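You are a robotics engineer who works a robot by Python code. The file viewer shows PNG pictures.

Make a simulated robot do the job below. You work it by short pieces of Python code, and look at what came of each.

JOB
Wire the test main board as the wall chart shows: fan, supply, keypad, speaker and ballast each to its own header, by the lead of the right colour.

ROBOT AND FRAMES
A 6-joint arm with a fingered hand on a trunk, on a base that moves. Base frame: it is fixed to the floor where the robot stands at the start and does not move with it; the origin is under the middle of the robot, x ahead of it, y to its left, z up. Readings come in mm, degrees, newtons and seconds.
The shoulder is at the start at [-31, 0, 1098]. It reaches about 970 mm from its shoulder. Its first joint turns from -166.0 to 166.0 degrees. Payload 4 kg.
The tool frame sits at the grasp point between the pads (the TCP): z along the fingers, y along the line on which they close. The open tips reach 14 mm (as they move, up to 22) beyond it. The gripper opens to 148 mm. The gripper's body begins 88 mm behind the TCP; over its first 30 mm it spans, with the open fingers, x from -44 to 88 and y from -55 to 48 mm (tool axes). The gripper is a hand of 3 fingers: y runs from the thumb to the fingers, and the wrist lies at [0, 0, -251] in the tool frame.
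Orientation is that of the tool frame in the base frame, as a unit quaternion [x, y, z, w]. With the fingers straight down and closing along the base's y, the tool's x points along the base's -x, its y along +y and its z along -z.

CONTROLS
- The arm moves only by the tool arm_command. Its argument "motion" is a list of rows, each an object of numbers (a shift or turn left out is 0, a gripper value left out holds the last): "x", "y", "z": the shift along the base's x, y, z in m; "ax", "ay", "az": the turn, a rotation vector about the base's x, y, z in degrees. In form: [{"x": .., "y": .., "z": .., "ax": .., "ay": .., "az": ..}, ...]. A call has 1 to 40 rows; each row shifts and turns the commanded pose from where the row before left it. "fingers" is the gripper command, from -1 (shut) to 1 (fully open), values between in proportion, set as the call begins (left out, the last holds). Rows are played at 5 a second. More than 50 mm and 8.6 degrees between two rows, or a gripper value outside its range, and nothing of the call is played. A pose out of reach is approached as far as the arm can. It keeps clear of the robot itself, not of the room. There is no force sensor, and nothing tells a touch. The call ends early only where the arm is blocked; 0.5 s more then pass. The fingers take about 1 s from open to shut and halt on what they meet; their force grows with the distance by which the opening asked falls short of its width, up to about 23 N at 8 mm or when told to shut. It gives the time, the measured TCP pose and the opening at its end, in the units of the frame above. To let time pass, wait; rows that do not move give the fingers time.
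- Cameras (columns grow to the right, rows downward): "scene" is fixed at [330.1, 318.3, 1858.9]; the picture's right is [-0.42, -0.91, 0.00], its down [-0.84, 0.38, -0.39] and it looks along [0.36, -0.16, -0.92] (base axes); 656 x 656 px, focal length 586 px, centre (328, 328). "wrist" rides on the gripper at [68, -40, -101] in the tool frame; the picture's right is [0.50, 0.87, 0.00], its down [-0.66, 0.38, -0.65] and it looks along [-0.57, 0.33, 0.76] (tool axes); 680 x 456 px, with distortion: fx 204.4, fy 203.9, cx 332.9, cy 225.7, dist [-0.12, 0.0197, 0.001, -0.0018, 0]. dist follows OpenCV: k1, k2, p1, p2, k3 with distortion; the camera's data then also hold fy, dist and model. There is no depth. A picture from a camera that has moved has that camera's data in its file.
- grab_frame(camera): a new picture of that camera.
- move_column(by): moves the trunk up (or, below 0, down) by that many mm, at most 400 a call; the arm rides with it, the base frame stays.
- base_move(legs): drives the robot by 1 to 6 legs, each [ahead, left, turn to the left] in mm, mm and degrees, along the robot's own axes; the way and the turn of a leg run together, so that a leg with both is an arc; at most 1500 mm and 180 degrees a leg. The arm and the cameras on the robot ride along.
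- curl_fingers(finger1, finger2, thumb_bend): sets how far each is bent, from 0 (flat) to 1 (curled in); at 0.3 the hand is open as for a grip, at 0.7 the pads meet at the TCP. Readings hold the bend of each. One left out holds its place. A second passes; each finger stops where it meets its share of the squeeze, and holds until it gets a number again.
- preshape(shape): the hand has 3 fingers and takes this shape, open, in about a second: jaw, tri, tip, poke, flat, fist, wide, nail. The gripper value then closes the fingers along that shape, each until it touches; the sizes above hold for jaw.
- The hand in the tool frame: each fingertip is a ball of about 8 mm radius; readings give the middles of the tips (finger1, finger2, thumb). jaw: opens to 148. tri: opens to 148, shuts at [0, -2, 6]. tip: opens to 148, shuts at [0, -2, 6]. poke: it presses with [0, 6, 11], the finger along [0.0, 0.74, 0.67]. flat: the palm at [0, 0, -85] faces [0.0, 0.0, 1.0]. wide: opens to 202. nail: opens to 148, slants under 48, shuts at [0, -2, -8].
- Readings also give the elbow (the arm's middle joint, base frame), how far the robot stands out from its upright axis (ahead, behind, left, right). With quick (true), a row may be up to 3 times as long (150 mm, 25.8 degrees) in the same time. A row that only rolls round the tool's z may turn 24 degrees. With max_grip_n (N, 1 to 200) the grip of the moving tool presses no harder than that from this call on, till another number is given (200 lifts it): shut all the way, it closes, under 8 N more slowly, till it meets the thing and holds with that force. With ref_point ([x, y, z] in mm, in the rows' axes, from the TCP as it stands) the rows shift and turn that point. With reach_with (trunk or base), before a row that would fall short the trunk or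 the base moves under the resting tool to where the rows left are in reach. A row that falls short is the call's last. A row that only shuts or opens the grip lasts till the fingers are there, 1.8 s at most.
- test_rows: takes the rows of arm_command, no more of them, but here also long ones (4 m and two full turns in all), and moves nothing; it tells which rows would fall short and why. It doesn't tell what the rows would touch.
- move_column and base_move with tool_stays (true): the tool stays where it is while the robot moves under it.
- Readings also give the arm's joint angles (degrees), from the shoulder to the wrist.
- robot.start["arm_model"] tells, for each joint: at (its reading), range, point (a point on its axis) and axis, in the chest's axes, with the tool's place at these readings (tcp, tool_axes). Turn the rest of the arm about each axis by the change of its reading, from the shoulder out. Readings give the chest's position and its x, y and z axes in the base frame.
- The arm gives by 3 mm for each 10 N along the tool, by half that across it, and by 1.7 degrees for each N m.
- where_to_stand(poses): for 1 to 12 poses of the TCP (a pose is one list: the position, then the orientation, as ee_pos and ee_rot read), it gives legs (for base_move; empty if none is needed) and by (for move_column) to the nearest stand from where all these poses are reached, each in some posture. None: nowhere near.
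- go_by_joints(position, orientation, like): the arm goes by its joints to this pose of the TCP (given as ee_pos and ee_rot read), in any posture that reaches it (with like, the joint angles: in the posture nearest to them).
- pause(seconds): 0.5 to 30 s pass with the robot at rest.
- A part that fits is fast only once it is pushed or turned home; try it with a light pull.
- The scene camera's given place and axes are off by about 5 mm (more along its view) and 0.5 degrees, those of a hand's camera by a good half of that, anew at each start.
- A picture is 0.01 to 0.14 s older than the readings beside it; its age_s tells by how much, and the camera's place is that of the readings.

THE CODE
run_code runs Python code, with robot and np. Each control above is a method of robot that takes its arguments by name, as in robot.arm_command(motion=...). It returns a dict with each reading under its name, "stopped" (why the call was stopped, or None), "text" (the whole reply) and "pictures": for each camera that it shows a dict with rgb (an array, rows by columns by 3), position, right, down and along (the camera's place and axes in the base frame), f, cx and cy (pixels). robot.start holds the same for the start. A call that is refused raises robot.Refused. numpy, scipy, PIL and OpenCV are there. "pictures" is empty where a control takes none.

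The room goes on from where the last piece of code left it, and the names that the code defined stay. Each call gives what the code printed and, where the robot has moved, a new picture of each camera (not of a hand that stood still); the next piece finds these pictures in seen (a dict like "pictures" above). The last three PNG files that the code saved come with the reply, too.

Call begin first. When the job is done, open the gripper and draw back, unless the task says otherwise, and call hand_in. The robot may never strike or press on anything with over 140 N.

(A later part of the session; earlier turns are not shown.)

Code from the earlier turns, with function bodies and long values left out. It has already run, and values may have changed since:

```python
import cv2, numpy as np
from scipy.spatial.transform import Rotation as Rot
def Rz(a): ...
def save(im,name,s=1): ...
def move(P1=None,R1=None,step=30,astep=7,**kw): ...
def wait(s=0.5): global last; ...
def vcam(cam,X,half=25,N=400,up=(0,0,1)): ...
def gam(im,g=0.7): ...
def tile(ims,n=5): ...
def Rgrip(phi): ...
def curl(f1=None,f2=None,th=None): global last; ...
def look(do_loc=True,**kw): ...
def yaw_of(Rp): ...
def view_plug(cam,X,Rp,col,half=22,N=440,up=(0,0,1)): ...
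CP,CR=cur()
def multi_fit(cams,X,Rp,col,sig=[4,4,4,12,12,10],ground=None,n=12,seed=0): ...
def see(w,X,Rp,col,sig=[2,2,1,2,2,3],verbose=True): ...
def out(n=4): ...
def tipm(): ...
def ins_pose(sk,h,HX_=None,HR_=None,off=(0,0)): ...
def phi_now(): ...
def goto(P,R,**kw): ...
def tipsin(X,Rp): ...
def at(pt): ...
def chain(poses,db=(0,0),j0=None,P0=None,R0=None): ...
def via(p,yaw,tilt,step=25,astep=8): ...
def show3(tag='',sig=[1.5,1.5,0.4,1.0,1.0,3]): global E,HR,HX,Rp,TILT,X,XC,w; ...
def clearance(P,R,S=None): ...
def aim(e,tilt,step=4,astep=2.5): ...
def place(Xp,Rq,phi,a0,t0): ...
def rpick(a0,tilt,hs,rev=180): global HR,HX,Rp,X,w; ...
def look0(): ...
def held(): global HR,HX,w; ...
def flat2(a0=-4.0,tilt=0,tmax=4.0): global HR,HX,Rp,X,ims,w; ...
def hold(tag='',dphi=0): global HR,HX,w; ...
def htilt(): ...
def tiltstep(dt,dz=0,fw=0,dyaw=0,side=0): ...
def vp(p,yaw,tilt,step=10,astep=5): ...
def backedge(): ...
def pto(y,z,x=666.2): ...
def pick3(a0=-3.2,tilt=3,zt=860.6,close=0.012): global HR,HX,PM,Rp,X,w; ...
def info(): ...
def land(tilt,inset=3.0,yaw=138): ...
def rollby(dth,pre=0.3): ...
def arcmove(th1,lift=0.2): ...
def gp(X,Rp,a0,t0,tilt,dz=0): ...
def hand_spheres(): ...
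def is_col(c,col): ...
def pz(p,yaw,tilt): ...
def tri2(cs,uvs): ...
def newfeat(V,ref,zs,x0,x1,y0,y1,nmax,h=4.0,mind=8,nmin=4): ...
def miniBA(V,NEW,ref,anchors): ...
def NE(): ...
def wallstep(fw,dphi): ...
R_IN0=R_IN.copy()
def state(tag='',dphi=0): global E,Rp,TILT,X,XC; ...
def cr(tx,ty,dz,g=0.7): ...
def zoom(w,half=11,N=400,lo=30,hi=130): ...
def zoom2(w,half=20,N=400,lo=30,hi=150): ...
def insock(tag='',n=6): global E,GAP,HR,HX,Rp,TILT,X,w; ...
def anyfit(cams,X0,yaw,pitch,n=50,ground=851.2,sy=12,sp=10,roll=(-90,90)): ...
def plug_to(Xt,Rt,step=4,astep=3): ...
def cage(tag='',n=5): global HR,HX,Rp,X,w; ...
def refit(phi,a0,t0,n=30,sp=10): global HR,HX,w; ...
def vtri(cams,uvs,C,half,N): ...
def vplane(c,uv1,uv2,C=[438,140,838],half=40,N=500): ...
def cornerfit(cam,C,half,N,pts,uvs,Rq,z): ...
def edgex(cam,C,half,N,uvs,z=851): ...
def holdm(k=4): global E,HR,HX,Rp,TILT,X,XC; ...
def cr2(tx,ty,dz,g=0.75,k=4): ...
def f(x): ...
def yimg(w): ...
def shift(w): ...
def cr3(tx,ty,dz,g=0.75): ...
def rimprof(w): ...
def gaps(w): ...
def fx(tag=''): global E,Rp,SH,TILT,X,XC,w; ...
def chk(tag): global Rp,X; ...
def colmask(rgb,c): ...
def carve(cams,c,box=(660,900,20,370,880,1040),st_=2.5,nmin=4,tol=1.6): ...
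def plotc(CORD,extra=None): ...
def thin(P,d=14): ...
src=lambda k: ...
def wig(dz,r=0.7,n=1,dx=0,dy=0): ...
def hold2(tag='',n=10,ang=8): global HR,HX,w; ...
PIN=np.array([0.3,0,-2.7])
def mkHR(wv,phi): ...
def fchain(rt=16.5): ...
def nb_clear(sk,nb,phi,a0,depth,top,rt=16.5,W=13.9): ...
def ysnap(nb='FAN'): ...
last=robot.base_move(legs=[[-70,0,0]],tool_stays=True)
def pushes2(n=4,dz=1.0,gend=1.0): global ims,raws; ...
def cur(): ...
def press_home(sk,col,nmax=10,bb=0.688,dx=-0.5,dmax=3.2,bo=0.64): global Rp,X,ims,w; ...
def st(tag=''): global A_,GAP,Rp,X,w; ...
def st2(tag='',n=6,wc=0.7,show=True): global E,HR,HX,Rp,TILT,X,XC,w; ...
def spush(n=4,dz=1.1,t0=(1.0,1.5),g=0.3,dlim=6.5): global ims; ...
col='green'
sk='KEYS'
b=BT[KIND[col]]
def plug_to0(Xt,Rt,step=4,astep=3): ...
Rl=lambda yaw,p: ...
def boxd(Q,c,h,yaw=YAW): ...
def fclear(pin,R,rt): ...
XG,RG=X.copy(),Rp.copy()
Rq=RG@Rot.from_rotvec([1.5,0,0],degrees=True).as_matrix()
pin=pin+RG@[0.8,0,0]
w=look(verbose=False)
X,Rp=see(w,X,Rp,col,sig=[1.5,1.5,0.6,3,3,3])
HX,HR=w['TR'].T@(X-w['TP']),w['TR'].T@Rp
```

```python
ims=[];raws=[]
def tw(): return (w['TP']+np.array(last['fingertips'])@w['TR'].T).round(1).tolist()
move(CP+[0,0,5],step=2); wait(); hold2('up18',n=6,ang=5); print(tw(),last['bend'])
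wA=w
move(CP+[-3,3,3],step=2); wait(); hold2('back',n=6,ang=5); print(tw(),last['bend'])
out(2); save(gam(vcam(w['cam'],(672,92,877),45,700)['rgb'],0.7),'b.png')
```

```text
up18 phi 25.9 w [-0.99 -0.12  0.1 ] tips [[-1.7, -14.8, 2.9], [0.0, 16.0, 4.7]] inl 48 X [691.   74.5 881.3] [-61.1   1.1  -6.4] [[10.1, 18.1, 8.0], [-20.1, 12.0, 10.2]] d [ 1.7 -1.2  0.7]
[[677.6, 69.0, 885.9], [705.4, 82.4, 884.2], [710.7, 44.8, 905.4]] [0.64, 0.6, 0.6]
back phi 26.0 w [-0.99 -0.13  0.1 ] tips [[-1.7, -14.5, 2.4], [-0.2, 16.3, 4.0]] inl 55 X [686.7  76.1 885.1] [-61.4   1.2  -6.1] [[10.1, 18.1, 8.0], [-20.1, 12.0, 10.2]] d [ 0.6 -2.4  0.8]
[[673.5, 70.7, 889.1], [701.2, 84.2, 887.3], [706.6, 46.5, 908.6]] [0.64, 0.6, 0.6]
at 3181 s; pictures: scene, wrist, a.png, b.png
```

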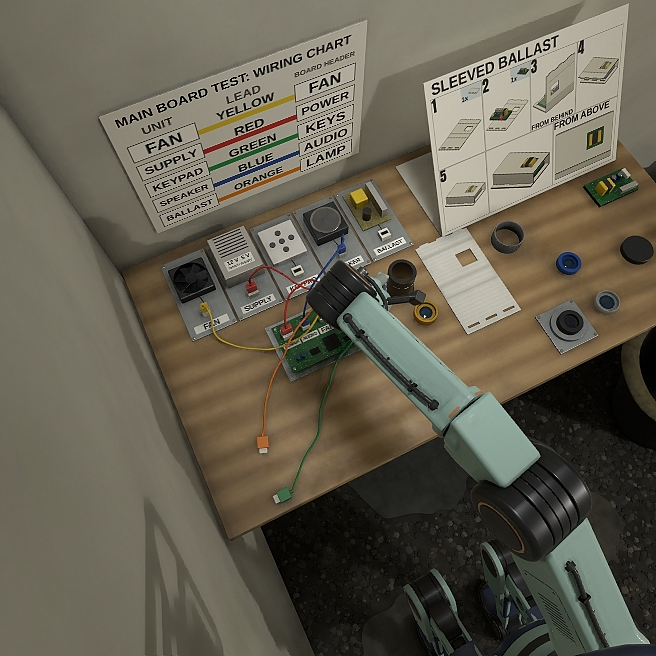

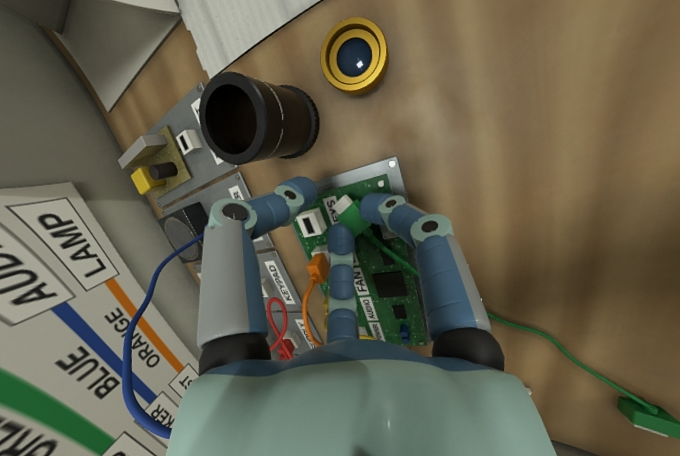

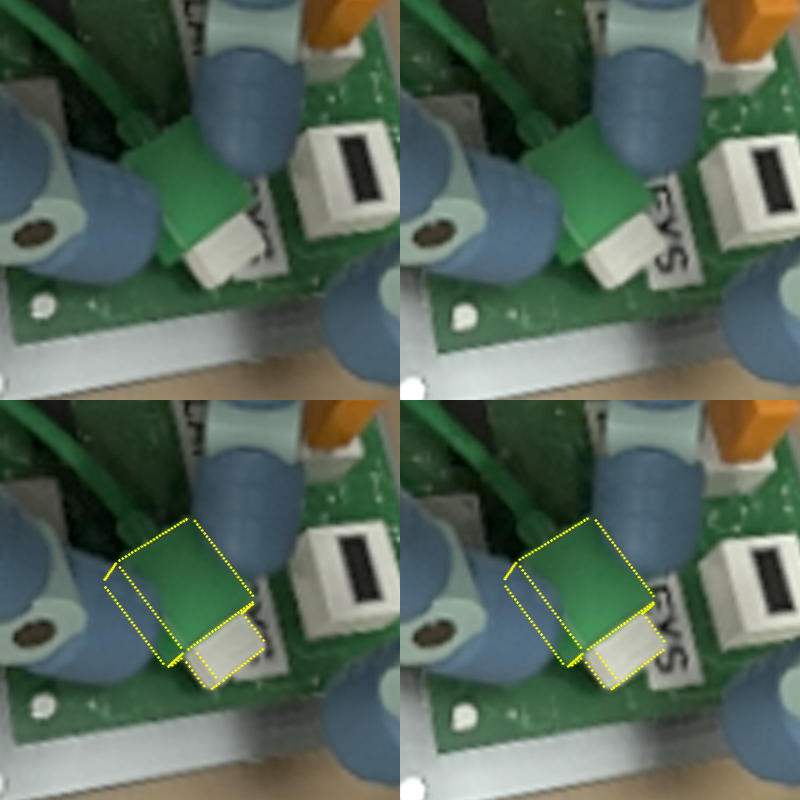

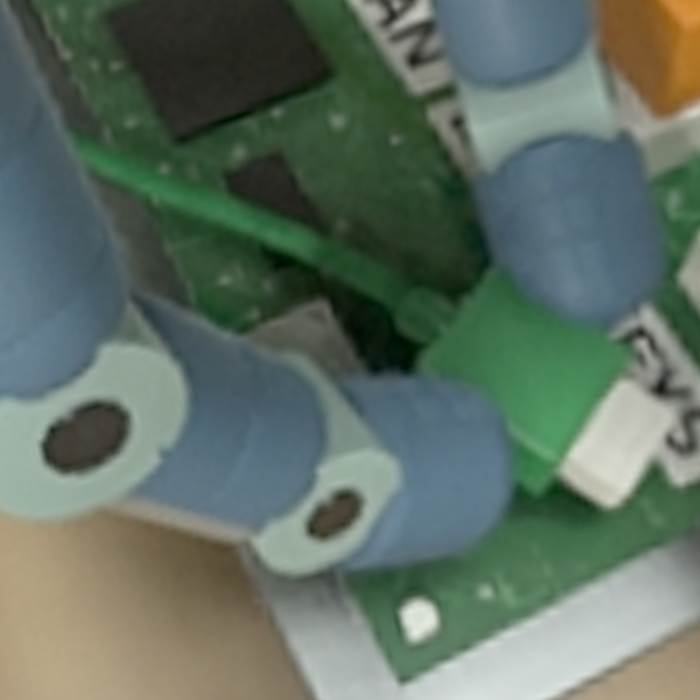

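```python
ims=[];raws=[]
plug_to((676,80,888),Rl(285,0),step=3); hold2('a',n=4,ang=3)
plug_to((666.6,83,884),Rl(274,0),step=3); hold2('b',n=4,ang=3)
out(2)
```

```text
a phi 24.1 w [-0.99 -0.13  0.11] tips [[-1.7, -14.8, 3.1], [-0.3, 15.9, 5.1]] inl 54 X [676.7  81.2 887.6] [-75.4  -1.4  -1.1] [[10.1, 18.1, 8.0], [-20.1, 12.0, 10.2]] d [ 1.  -1.2  1.2]
b phi 26.4 w [-0.98 -0.15  0.09] tips [[-1.5, -14.0, 1.2], [-0.4, 16.8, 2.2]] inl 70 X [666.8  82.  884.8] [-86.4   2.1   2.1] [[10.1, 18.1, 8.0], [-20.1, 12.0, 10.2]] d [ 2.  -2.2 -0.2]
at 3185 s; pictures: scene, wrist, a.png
```

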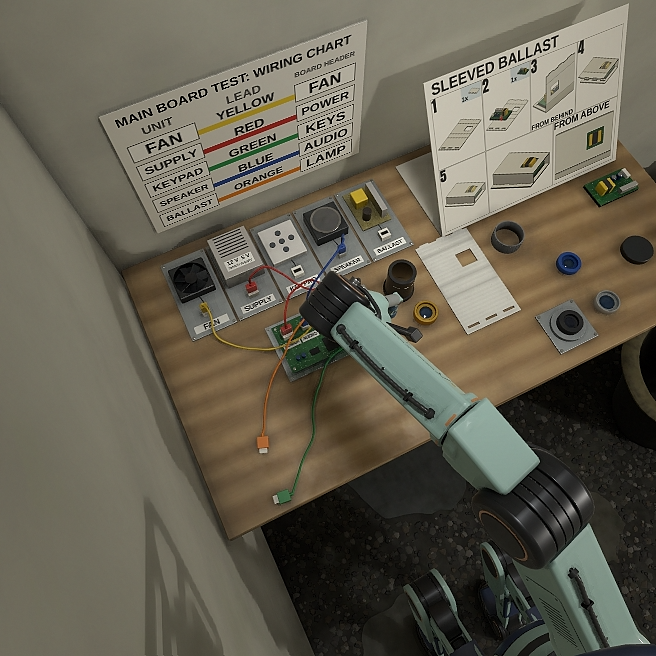

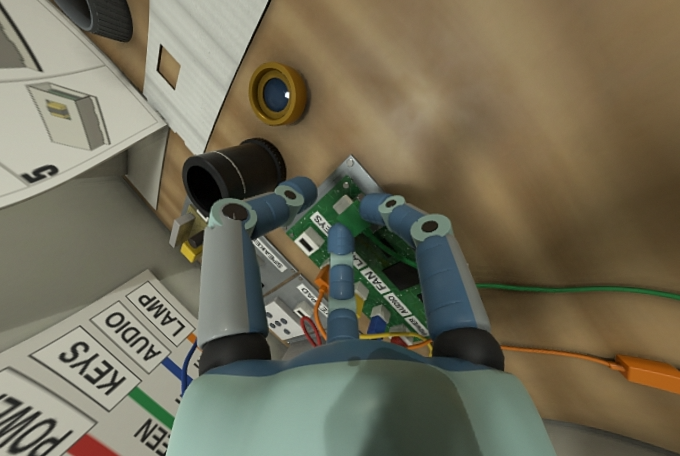

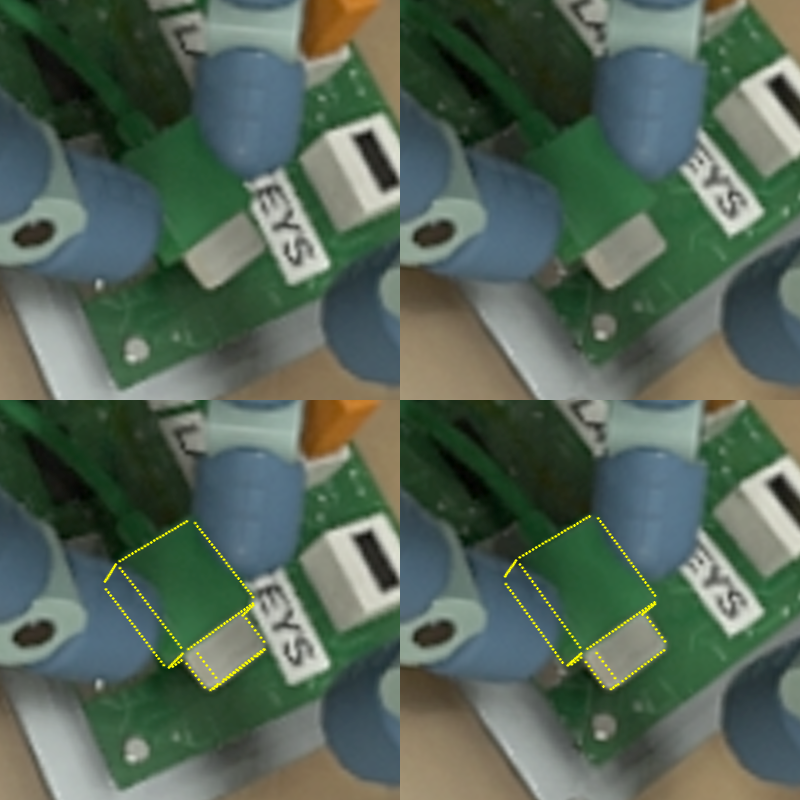

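```python
ims=[];raws=[]
plug_to((666.3,84.5,881.6),Rl(273,0),step=2); hold2('a',n=4,ang=2)
move(CP+[0,0,880.2-at(HX)[2]]); wait(); hold2('b',n=4,ang=2)
X,Rp=at(HX),w['TR']@HR
curl(0.62,0.585); wait(); w=look(verbose=False); X,Rp=multi_fit(w['cam'],X,Rp,col,sig=[3,3,2,5,8,6],n=8,ground=875); print(tipsin(X,Rp),last['fingertips'])
out(2); save(view_plug(w['cam'],X,Rp,col,32,500),'b.png')
```

```text
a phi 24.7 w [-0.98 -0.16  0.1 ] tips [[-1.4, -14.4, 1.9], [-0.6, 16.4, 3.2]] inl 62 X [665.8  84.5 880.7] [-87.4  -1.7  -0.5] [[10.1, 18.1, 8.0], [-20.1, 12.0, 10.2]] d [ 1.1 -2.1 -0.3]
b phi 32.2 w [-0.99 -0.14  0.05] tips [[-2.2, -14.5, 1.8], [-0.2, 16.3, 2.3]] inl 63 X [666.1  84.5 881. ] [-85.1   5.7   1.3] [[10.1, 18.1, 8.0], [-20.1, 12.0, 10.2]] d [ 1.1 -2.2  0.1]
multi [670.4  82.3 882.2] [-73.8 -11.3  -4.1] (95, 112) lowest 874.9
[[-3.2, -27.1, 4.4], [-2.7, 17.5, 5.3]] [[19.1, 12.0, 5.5], [-25.4, 14.4, 7.1], [0.3, -26.2, 5.6]]
at 3189 s; pictures: scene, wrist, a.png, b.png
```

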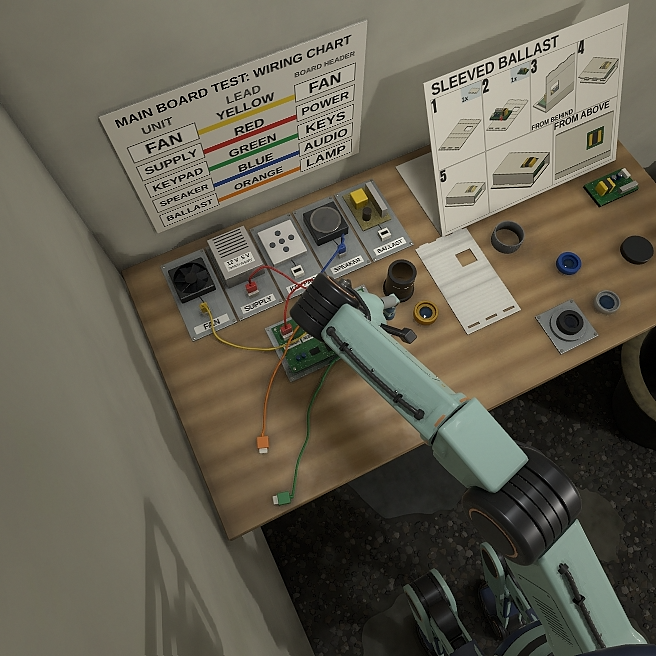

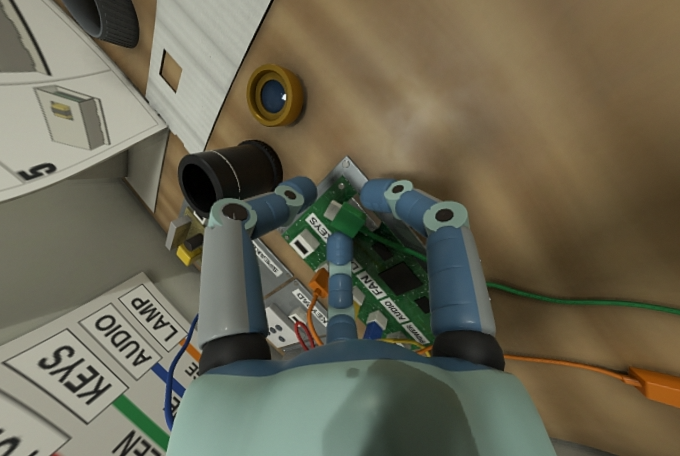

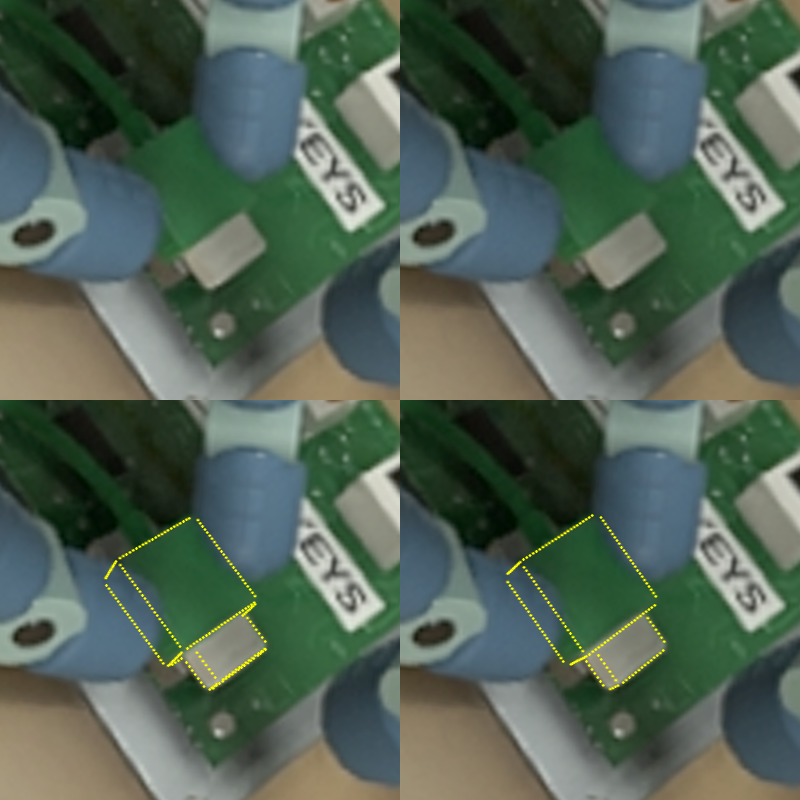

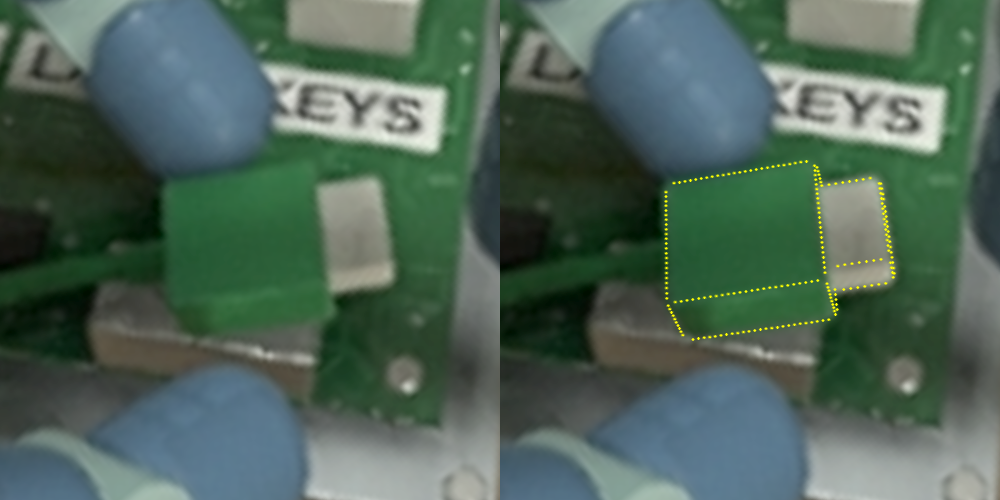

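```python
ims=[]
def lk(tag,g=875,sig=[3,3,2,5,8,6],n=5):
    global w,X,Rp
    w=look(verbose=False); X,Rp=multi_fit(w['cam'],X,Rp,col,sig=sig,n=n,ground=g); print('  ',tag,tipsin(X,Rp),last['fingertips'][:2]); ims.append(view_plug(w['cam'],X,Rp,col,32,400))
move(CP+[1.0,0,-3]); wait(); lk('low')
curl(f2=0.603); lk('f2')
move(CP+[1.5,0,0]); curl(f2=0.617); lk('f2b')
save(tile(ims,2),'a.png')
```

```text
multi [670.4  82.3 882.3] [-72.9  -9.4  -4.5] (81, 95) lowest 875.2
   low [[-3.9, -25.8, 1.2], [-2.6, 18.8, 2.4]] [[19.1, 12.0, 5.5], [-25.4, 14.4, 7.1]]
multi [670.2  78.5 882. ] [-68.2  -9.1   2.9] (77, 89) lowest 875.2
   f2 [[-9.4, -23.2, 5.5], [-3.7, 18.6, 1.3]] [[19.1, 12.0, 5.5], [-23.3, 13.2, 6.7]]
multi [670.4  76.6 880.7] [-65.9  -2.8   1.6] (77, 106) lowest 875.1
   f2b [[-12.0, -21.2, 5.3], [-4.0, 19.1, 2.2]] [[19.1, 12.0, 5.5], [-22.1, 12.6, 7.3]]
at 3196 s; pictures: scene, wrist, a.png
```

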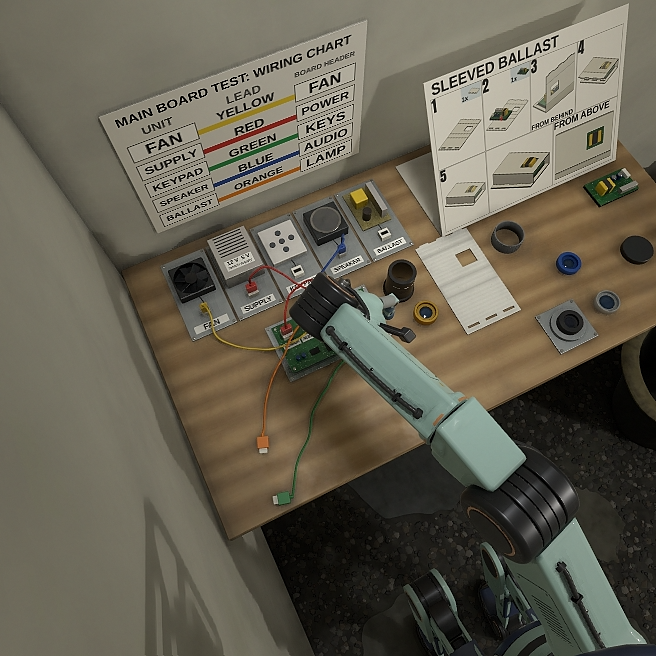

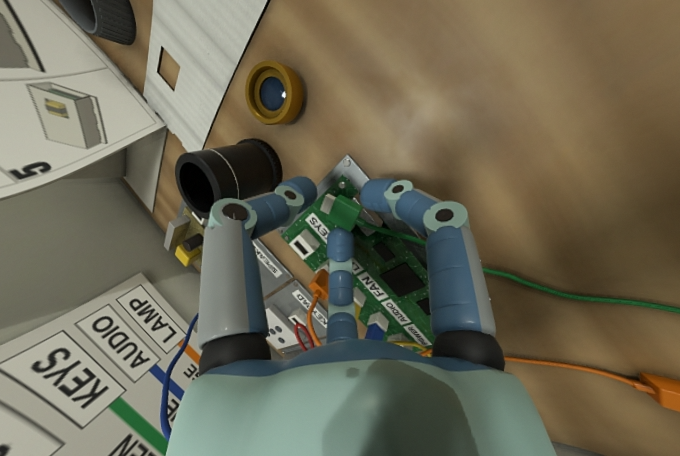

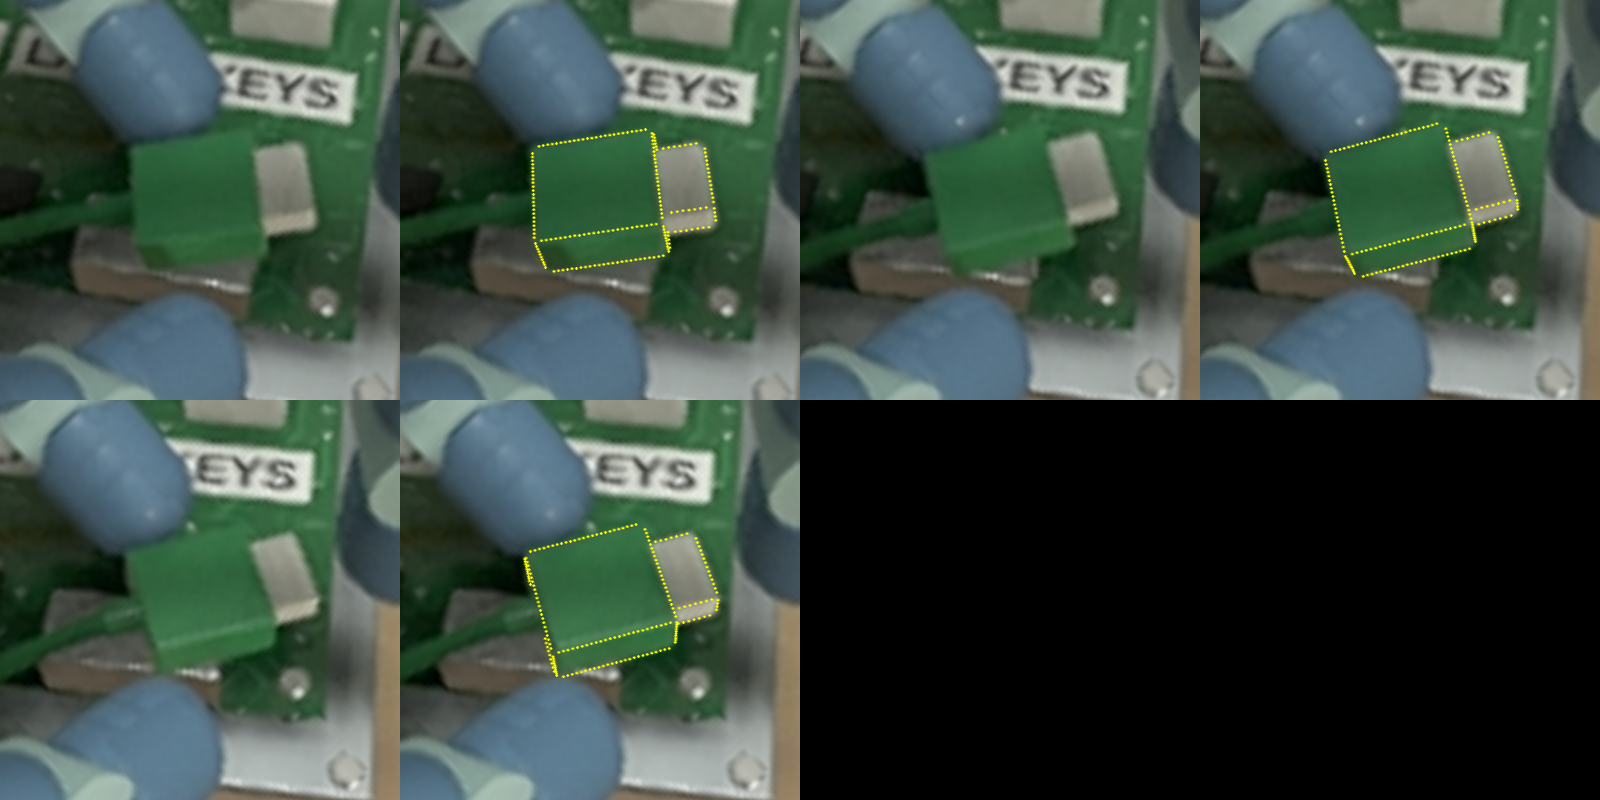

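```python
ims=[]
XG,RG=X.copy(),Rp.copy(); Rq=Rz(yaw_of(Rp)); 
R1=Rq@Rgrip(59).T; pin=XG+Rq@[-4.5,-0.5,0]; o1=fclear(pin,R1,21.5); o2=fclear(pin,R1,17); print(np.round([o1[0],o1[1],o1[3],o1[4],o2[0],o2[1],o2[3],o2[4]],1)); chain([('at',(pin-R1@tipm(),R1))])
curl(0.612,0.612); lk('open')
place(X,Rz(yaw_of(Rp)),40,-5,3.0); lk('40')
place(X,Rz(yaw_of(Rp)),59,-5,0.5); lk('59')
save(tile(ims,2),'a.png'); print(last['joint angles'])
```

```text
[ 2.1  6.7  4.5  6.7 -0.1  8.7  2.5  8.7]
at             [-26.  32.   0.  73. -67.  80. -64.] e0.0 tube 54
multi [670.2  76.6 880.9] [-66.   -2.8   1.6] (86, 109) lowest 875.3
   open [[-12.7, -23.2, 4.1], [-3.9, 19.3, 2.1]] [[21.3, 12.8, 6.3], [-22.1, 12.6, 7.3]]
multi [670.9  76.8 880. ] [-65.3   0.6   2.1] (88, 100) lowest 874.8
   40 [[-6.1, -22.1, 4.1], [-4.7, 21.3, 1.9]] [[21.3, 12.8, 6.3], [-22.1, 12.6, 7.3]]
multi [670.7  77.  880.2] [-65.2   0.1   2.8] (89, 106) lowest 875.0
   59 [[-5.8, -22.0, 2.5], [-4.9, 21.3, 0.1]] [[21.3, 12.8, 6.3], [-22.1, 12.6, 7.3]]
[-25.9, 31.9, 0.0, 73.6, -67.3, 79.5, -64.0]
at 3202 s; pictures: scene, wrist, a.png
```

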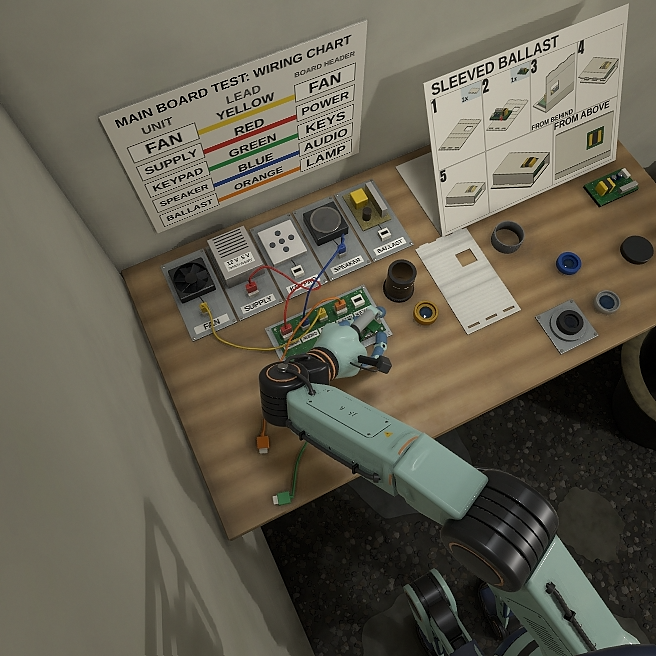

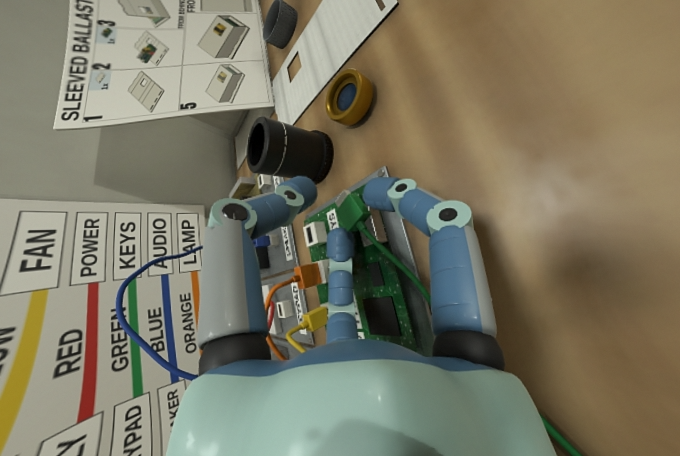

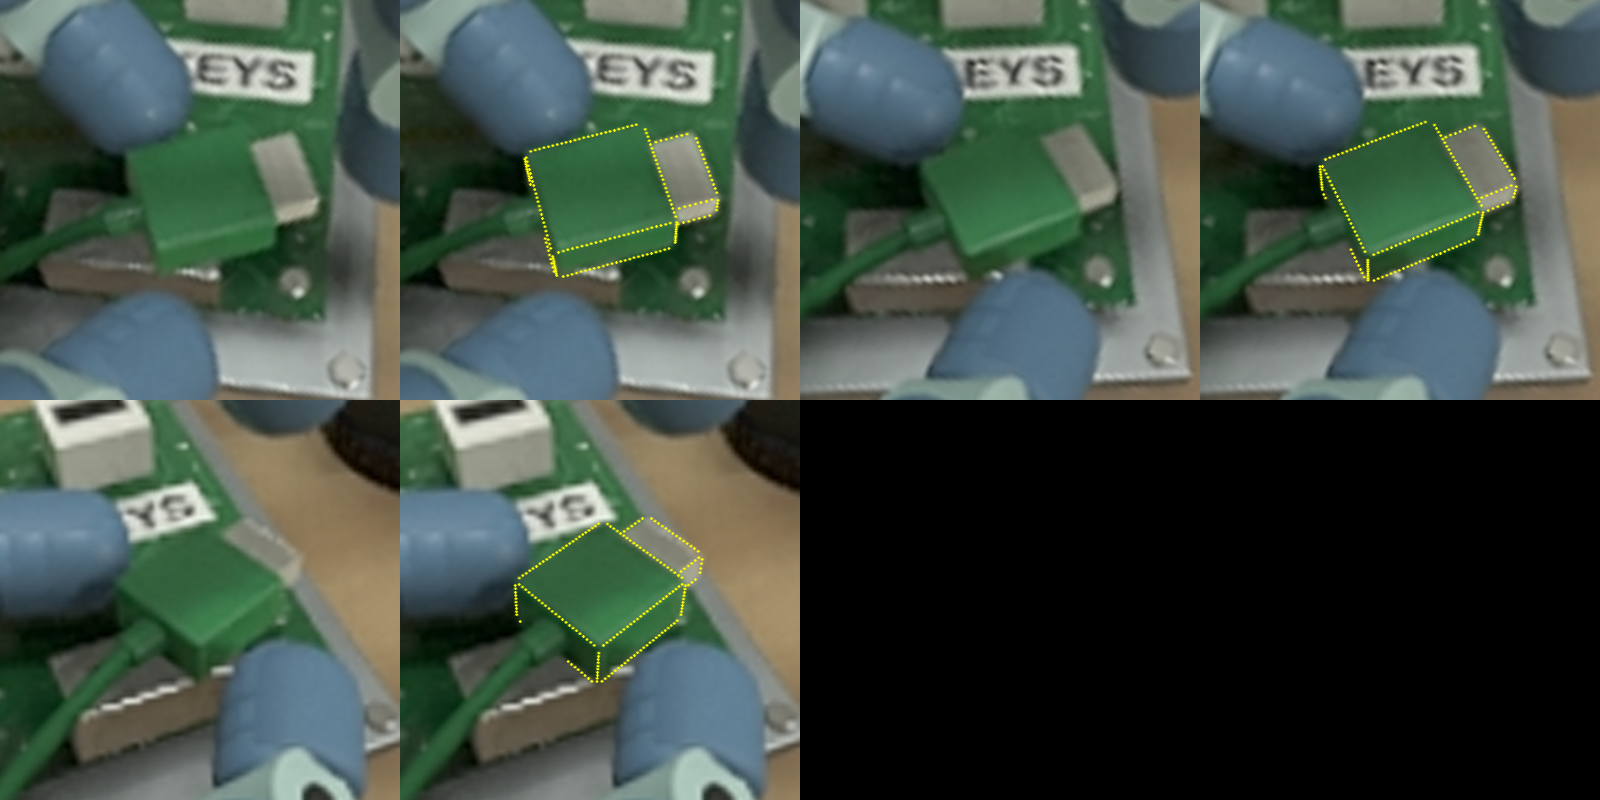

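```python
ims=[]
XG,RG=X.copy(),Rp.copy(); Rq=Rz(yaw_of(Rp))@Rot.from_rotvec([1.0,0,0],degrees=True).as_matrix()
curl(b-0.008,b-0.008); w=look(verbose=False)
place(XG+Rq@[0,-0.7,0],Rq,59,-4.7,-0.9); lk('pre',sig=[1.5,1.5,1,3,3,3]); print(tw())
tp=np.array(tipsin(X,Rp)).mean(0); print(tp)
if np.abs(tp-[-4.7,-0.7,-0.9]).max()>0.8:
    place(0.5*(X+XG)+Rq@[0,-0.7,0],Rq,59,-4.7,-0.9); lk('pre2',sig=[1.5,1.5,1,3,3,3]); print(tw())
save(tile(ims,2),'a.png')
```

```text
multi [670.7  77.  880. ] [-65.7  -0.1   2.3] (89, 111) lowest 874.8
   pre [[-5.5, -19.9, -0.4], [-4.6, 19.4, -1.4]] [[19.4, 12.0, 5.5], [-19.9, 11.5, 6.5]]
[[650.3, 73.9, 878.7], [686.5, 89.2, 879.3], [675.4, 63.7, 911.8]]
[-5.05 -0.25 -0.9 ]
at 3204 s; pictures: scene, wrist, a.png
```

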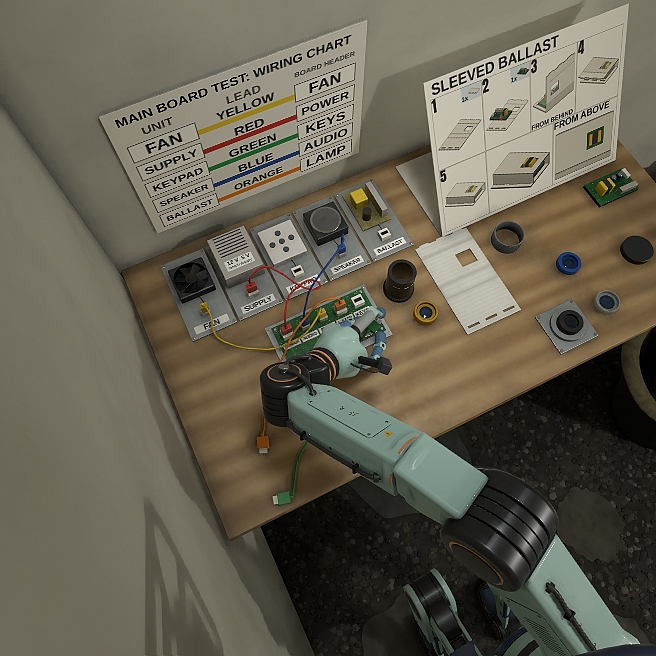

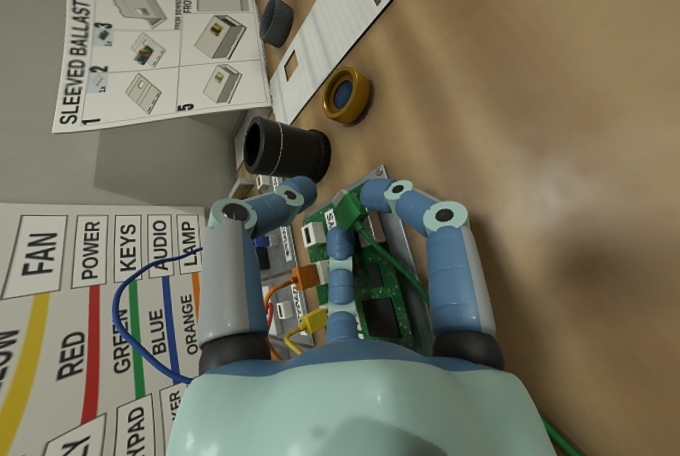

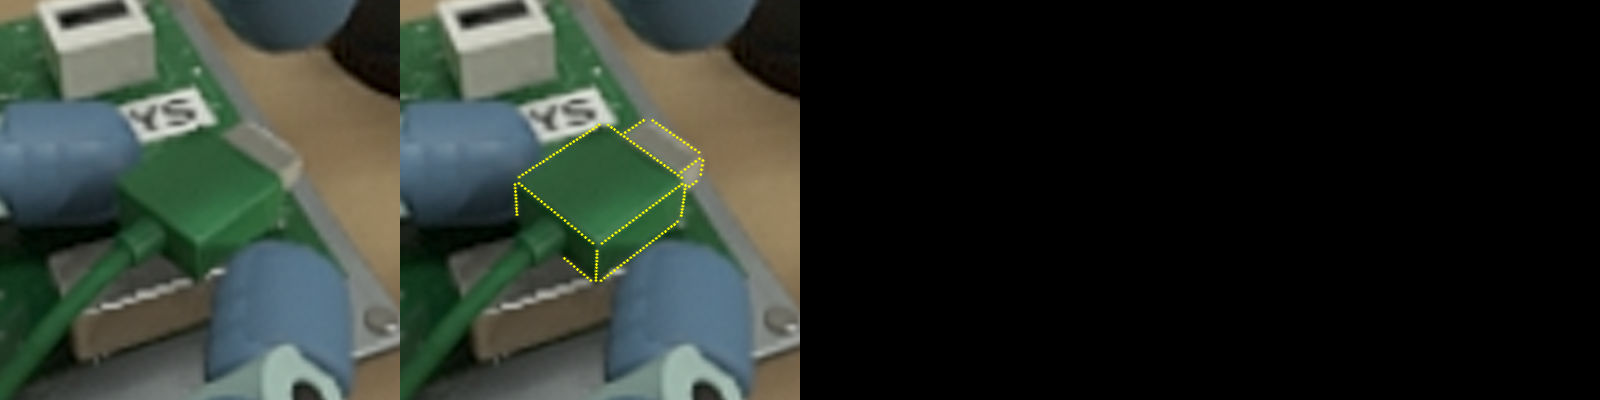

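```python
ims=[];raws=[]
move(CP+Rq@[0,-0.9,0]); wait(); w=look(verbose=False); X,Rp=see(w,X,Rp,col,sig=[1,1,0.6,2,2,2]); print(tipsin(X,Rp))
HX,HR=w['TR'].T@(X-w['TP']),w['TR'].T@Rp; PIN[:]=[-4.3,0,0.7]
curl(b+0.036,b+0.036); wait(); hold2('firm',n=10,ang=5)
move(CP+[0,0,8],step=3); wait(); hold2('lifted',n=8,ang=4)
out(2); print(last['fingertips'],last['bend'])
```

```text
see [670.8  76.8 880. ] [-65.4  -0.1   2.3] 86 112
[[-4.5, -20.8, 0.3], [-3.5, 18.5, -0.7]]
firm phi 49.3 w [-1.    0.04  0.08] tips [[-2.0, -15.4, 0.6], [-3.8, 14.6, 2.7]] inl 90 X [670.1  74.3 882.9] [-67.7  -9.7  -3.5] [[14.8, 6.5, 6.9], [-15.3, 7.2, 6.7]] d [ 0.4 -2.1  1.6]
lifted phi 49.5 w [-1.    0.04  0.08] tips [[-2.1, -15.5, 0.7], [-3.7, 14.5, 2.9]] inl 90 X [669.9  74.9 889.5] [-67.4  -9.6  -3.7] [[14.8, 6.5, 6.9], [-15.3, 7.2, 6.7]] d [ 0.1 -1.5  0.3]
[[14.8, 6.5, 6.9], [-15.3, 7.2, 6.7], [0.3, -26.2, 5.6]] [0.65, 0.65, 0.6]
at 3209 s; pictures: scene, wrist, a.png
```

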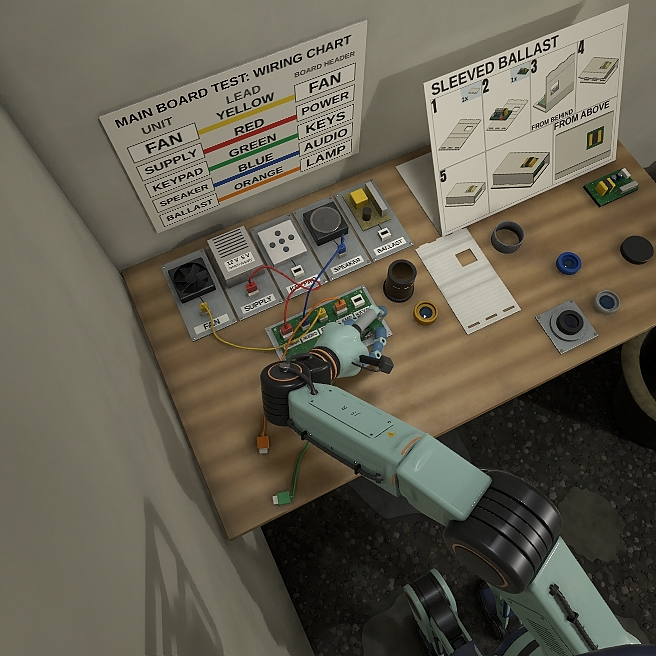

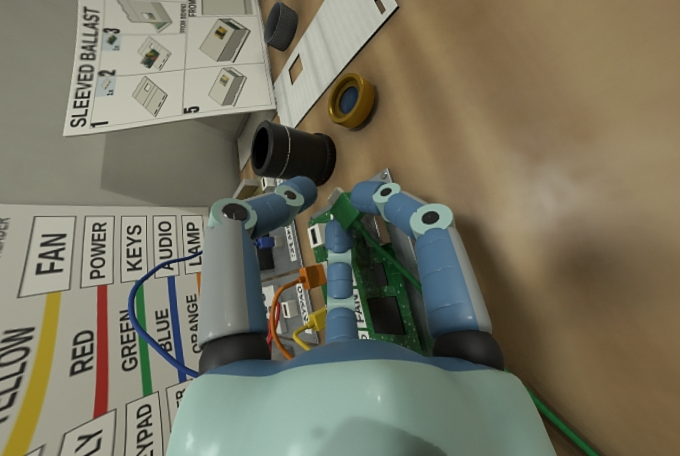

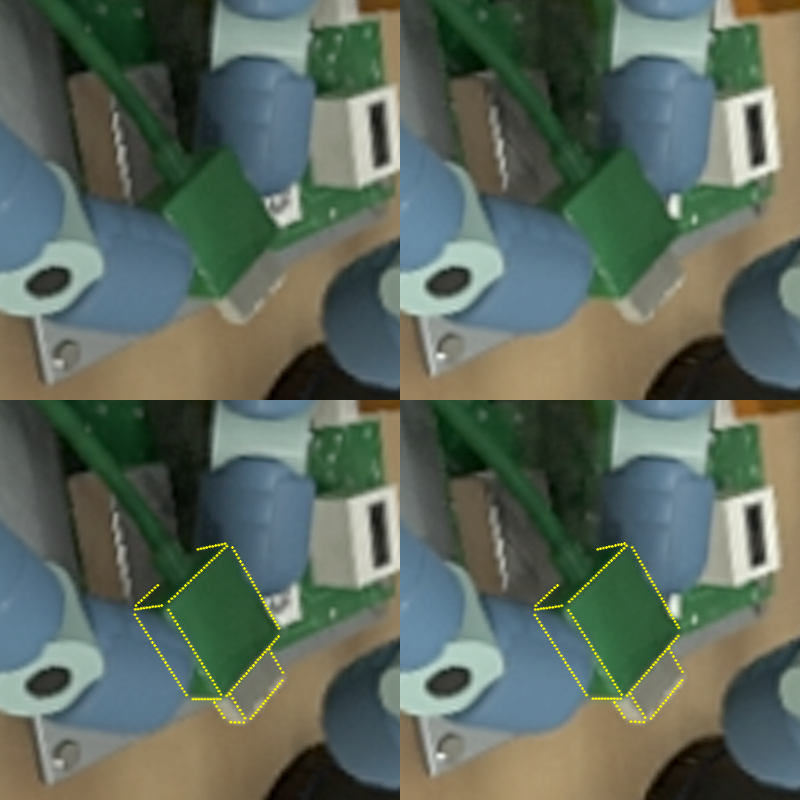

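```python
ims=[];raws=[]
for lean in (0,3,5,7):
    R_IN=Rot.from_rotvec([lean,0,0],degrees=True).as_matrix()@R_IN0
    print(lean,[nb_clear('KEYS','LAMP',50,-2.9,dp,914,W=18.9) for dp in (0,3)])
R_IN=R_IN0
chain([('a',pz((662,90,935),275,42)),('b',pz((660,90,950),262,15)),('c',pz((655,85,950),235,-10)),('d',pz((660,80,945),205,-28)),('e',pz((680,75,935),185,-40)),('ins',ins_pose(sk,0))])
via((664,82,912),288,52,step=10)
via((662,90,935),275,42); via((660,90,950),262,15); wait(); hold2('1',n=6,ang=4)
via((655,85,950),235,-10); via((660,80,945),205,-28); wait(); hold2('2',n=6,ang=4)
via((680,75,935),185,-39); wait(); hold2('3',n=6,ang=4)
out(3); print(last['joint angles'])
```

```text
0 [(-4.5, 1.0), (-4.8, -1.0)]
3 [(-3.0, 2.0), (-3.8, 0.1)]
5 [(-2.3, 2.6), (-2.9, 0.7)]
7 [(-1.5, 3.1), (-2.0, 1.3)]
a              [-22.  41.   0.  38. -45. 101. -76.] e0.0 tube 71
b              [-12.  42.   0.  23. -18. 107. -74.] e0.0 tube 73
c              [ -2.  24.   0.  56.   8.  81. -53.] e0.0 tube 72
d              [ -0.  10.   0.  85.  15.  47. -32.] e0.0 tube 64
e              [-5.  7.  0. 97. -3. 23.  2.] e0.0 tube 48
ins            [ -8.  16.   0.  88. -26.  24.  30.] e0.0 tube 17
1 phi 49.2 w [-1.   -0.01 -0.01] tips [[-2.5, -14.7, 1.7], [-3.0, 15.4, 0.9]] inl 83 X [660.   87.5 946.6] [-97.9  34.1   1. ] [[14.8, 6.5, 6.9], [-15.3, 7.2, 6.7]] d [ 0.7 -2.6 -0.5]
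2 phi 52.2 w [-1.    0.03 -0.01] tips [[-3.4, -15.3, 1.7], [-3.3, 14.8, 1.7]] inl 85 X [660.1  79.6 941.3] [-147.2   80.     6.9] [[14.8, 6.5, 6.9], [-15.3, 7.2, 6.7]] d [-0.9 -2.1  0.2]
3 phi 53.1 w [-1.    0.03  0.02] tips [[-2.8, -15.3, 1.1], [-4.1, 14.2, 1.4]] inl 96 X [680.2  76.9 930.8] [  4.5  88.  177.9] [[14.8, 6.5, 6.9], [-14.7, 7.8, 6.2]] d [-2.2 -0.  -1. ]
[-5.0, 6.9, 0.0, 95.4, -2.6, 25.4, 2.3]
at 3218 s; pictures: scene, wrist, a.png
```

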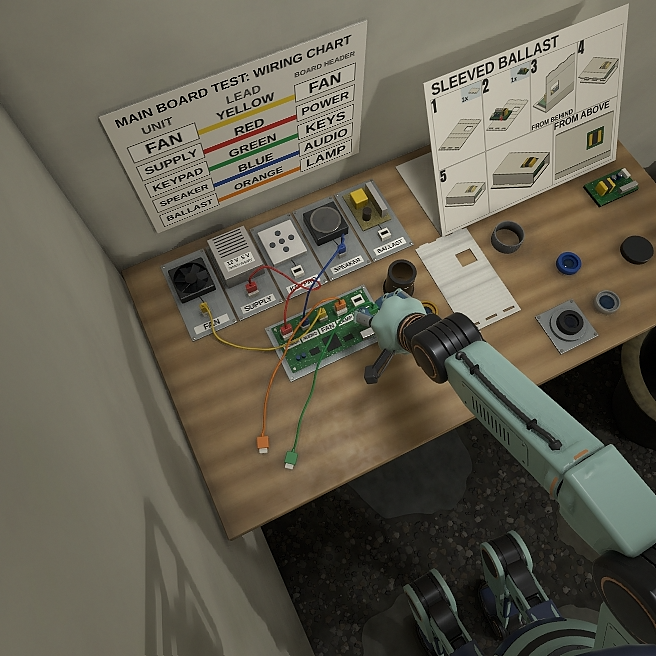

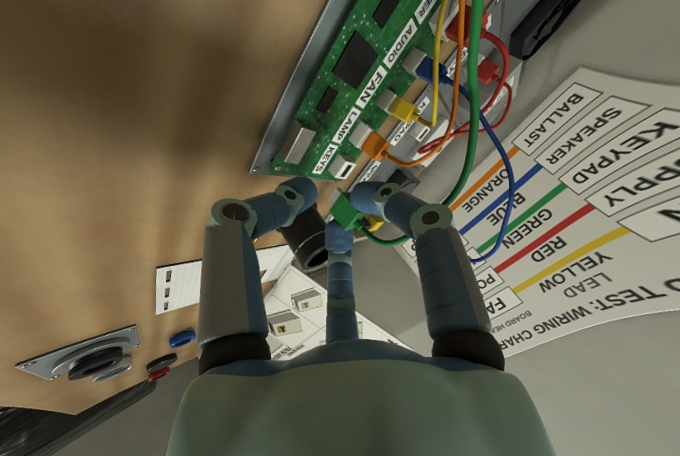

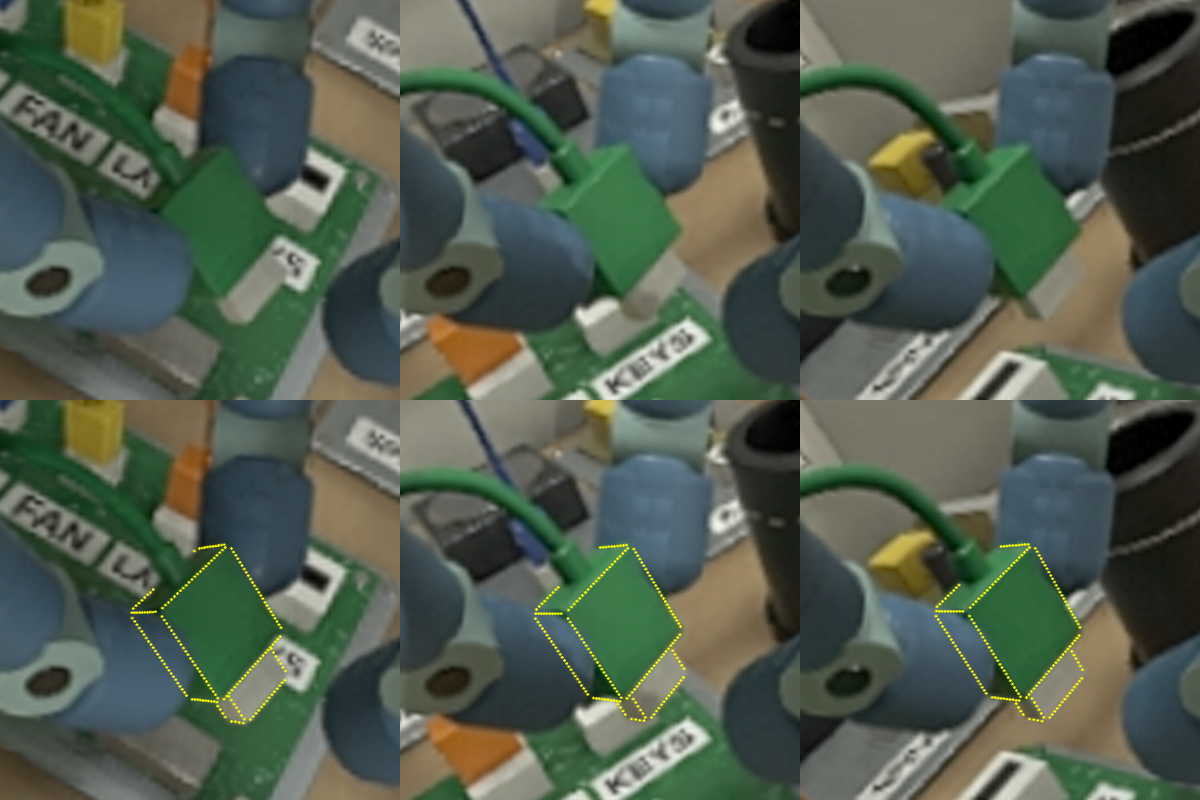

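```python
ims=[];raws=[];YS=[]
goto(*ins_pose(sk,22,off=(-18,-4)),step=10,astep=4); wait(); show3('near',sig=[2,2,1,3,3,3]); ysnap('LAMP')
aim((-3,-1.5,12),(4,0,0)); show3('over',sig=[2,2,0.8,2,2,3]); ysnap('LAMP')
aim((0,-0.3,6),(4,1,0)); show3('6'); ysnap('LAMP')
save(np.vstack([tile(raws,3),tile(ims,3),tile(YS,3)]),'a.png'); print(last['fingertips'],last['joint angles'],phi_now(),clearance(CP,CR)['tube'])
```

```text
near E [-14.54  -5.52  22.56] ifrim [ 16.68 -26.52] tilt [0.3 0.1 0.5] tips [[-3.0, -15.7, 1.6], [-4.5, 13.8, 2.1]] inl 94 elev 31 d [ 0.9 -1.8 -0.1]
over E [-3.04 -0.84 11.76] ifrim [ 12.37 -10.65] tilt [ 3.8  0.3 -0.2] tips [[-3.1, -15.7, 1.6], [-4.4, 13.8, 2.1]] inl 88 elev 33 d [ 0.9 -1.1 -0.3]
6 E [-1.32  0.27  5.74] ifrim [ 5.97 -4.34] tilt [3.8 1.7 0. ] tips [[-3.3, -15.6, 1.7], [-4.4, 13.9, 2.1]] inl 93 elev 34 d [-0.2 -0.6 -0.5]
[[14.8, 6.5, 6.9], [-14.7, 7.8, 6.2], [0.3, -26.2, 5.6]] [-4.3, 16.8, 0.0, 83.9, -0.6, 29.5, 6.3] 51.95570546511533 13.721492478844898
at 3223 s; pictures: scene, wrist, a.png
```

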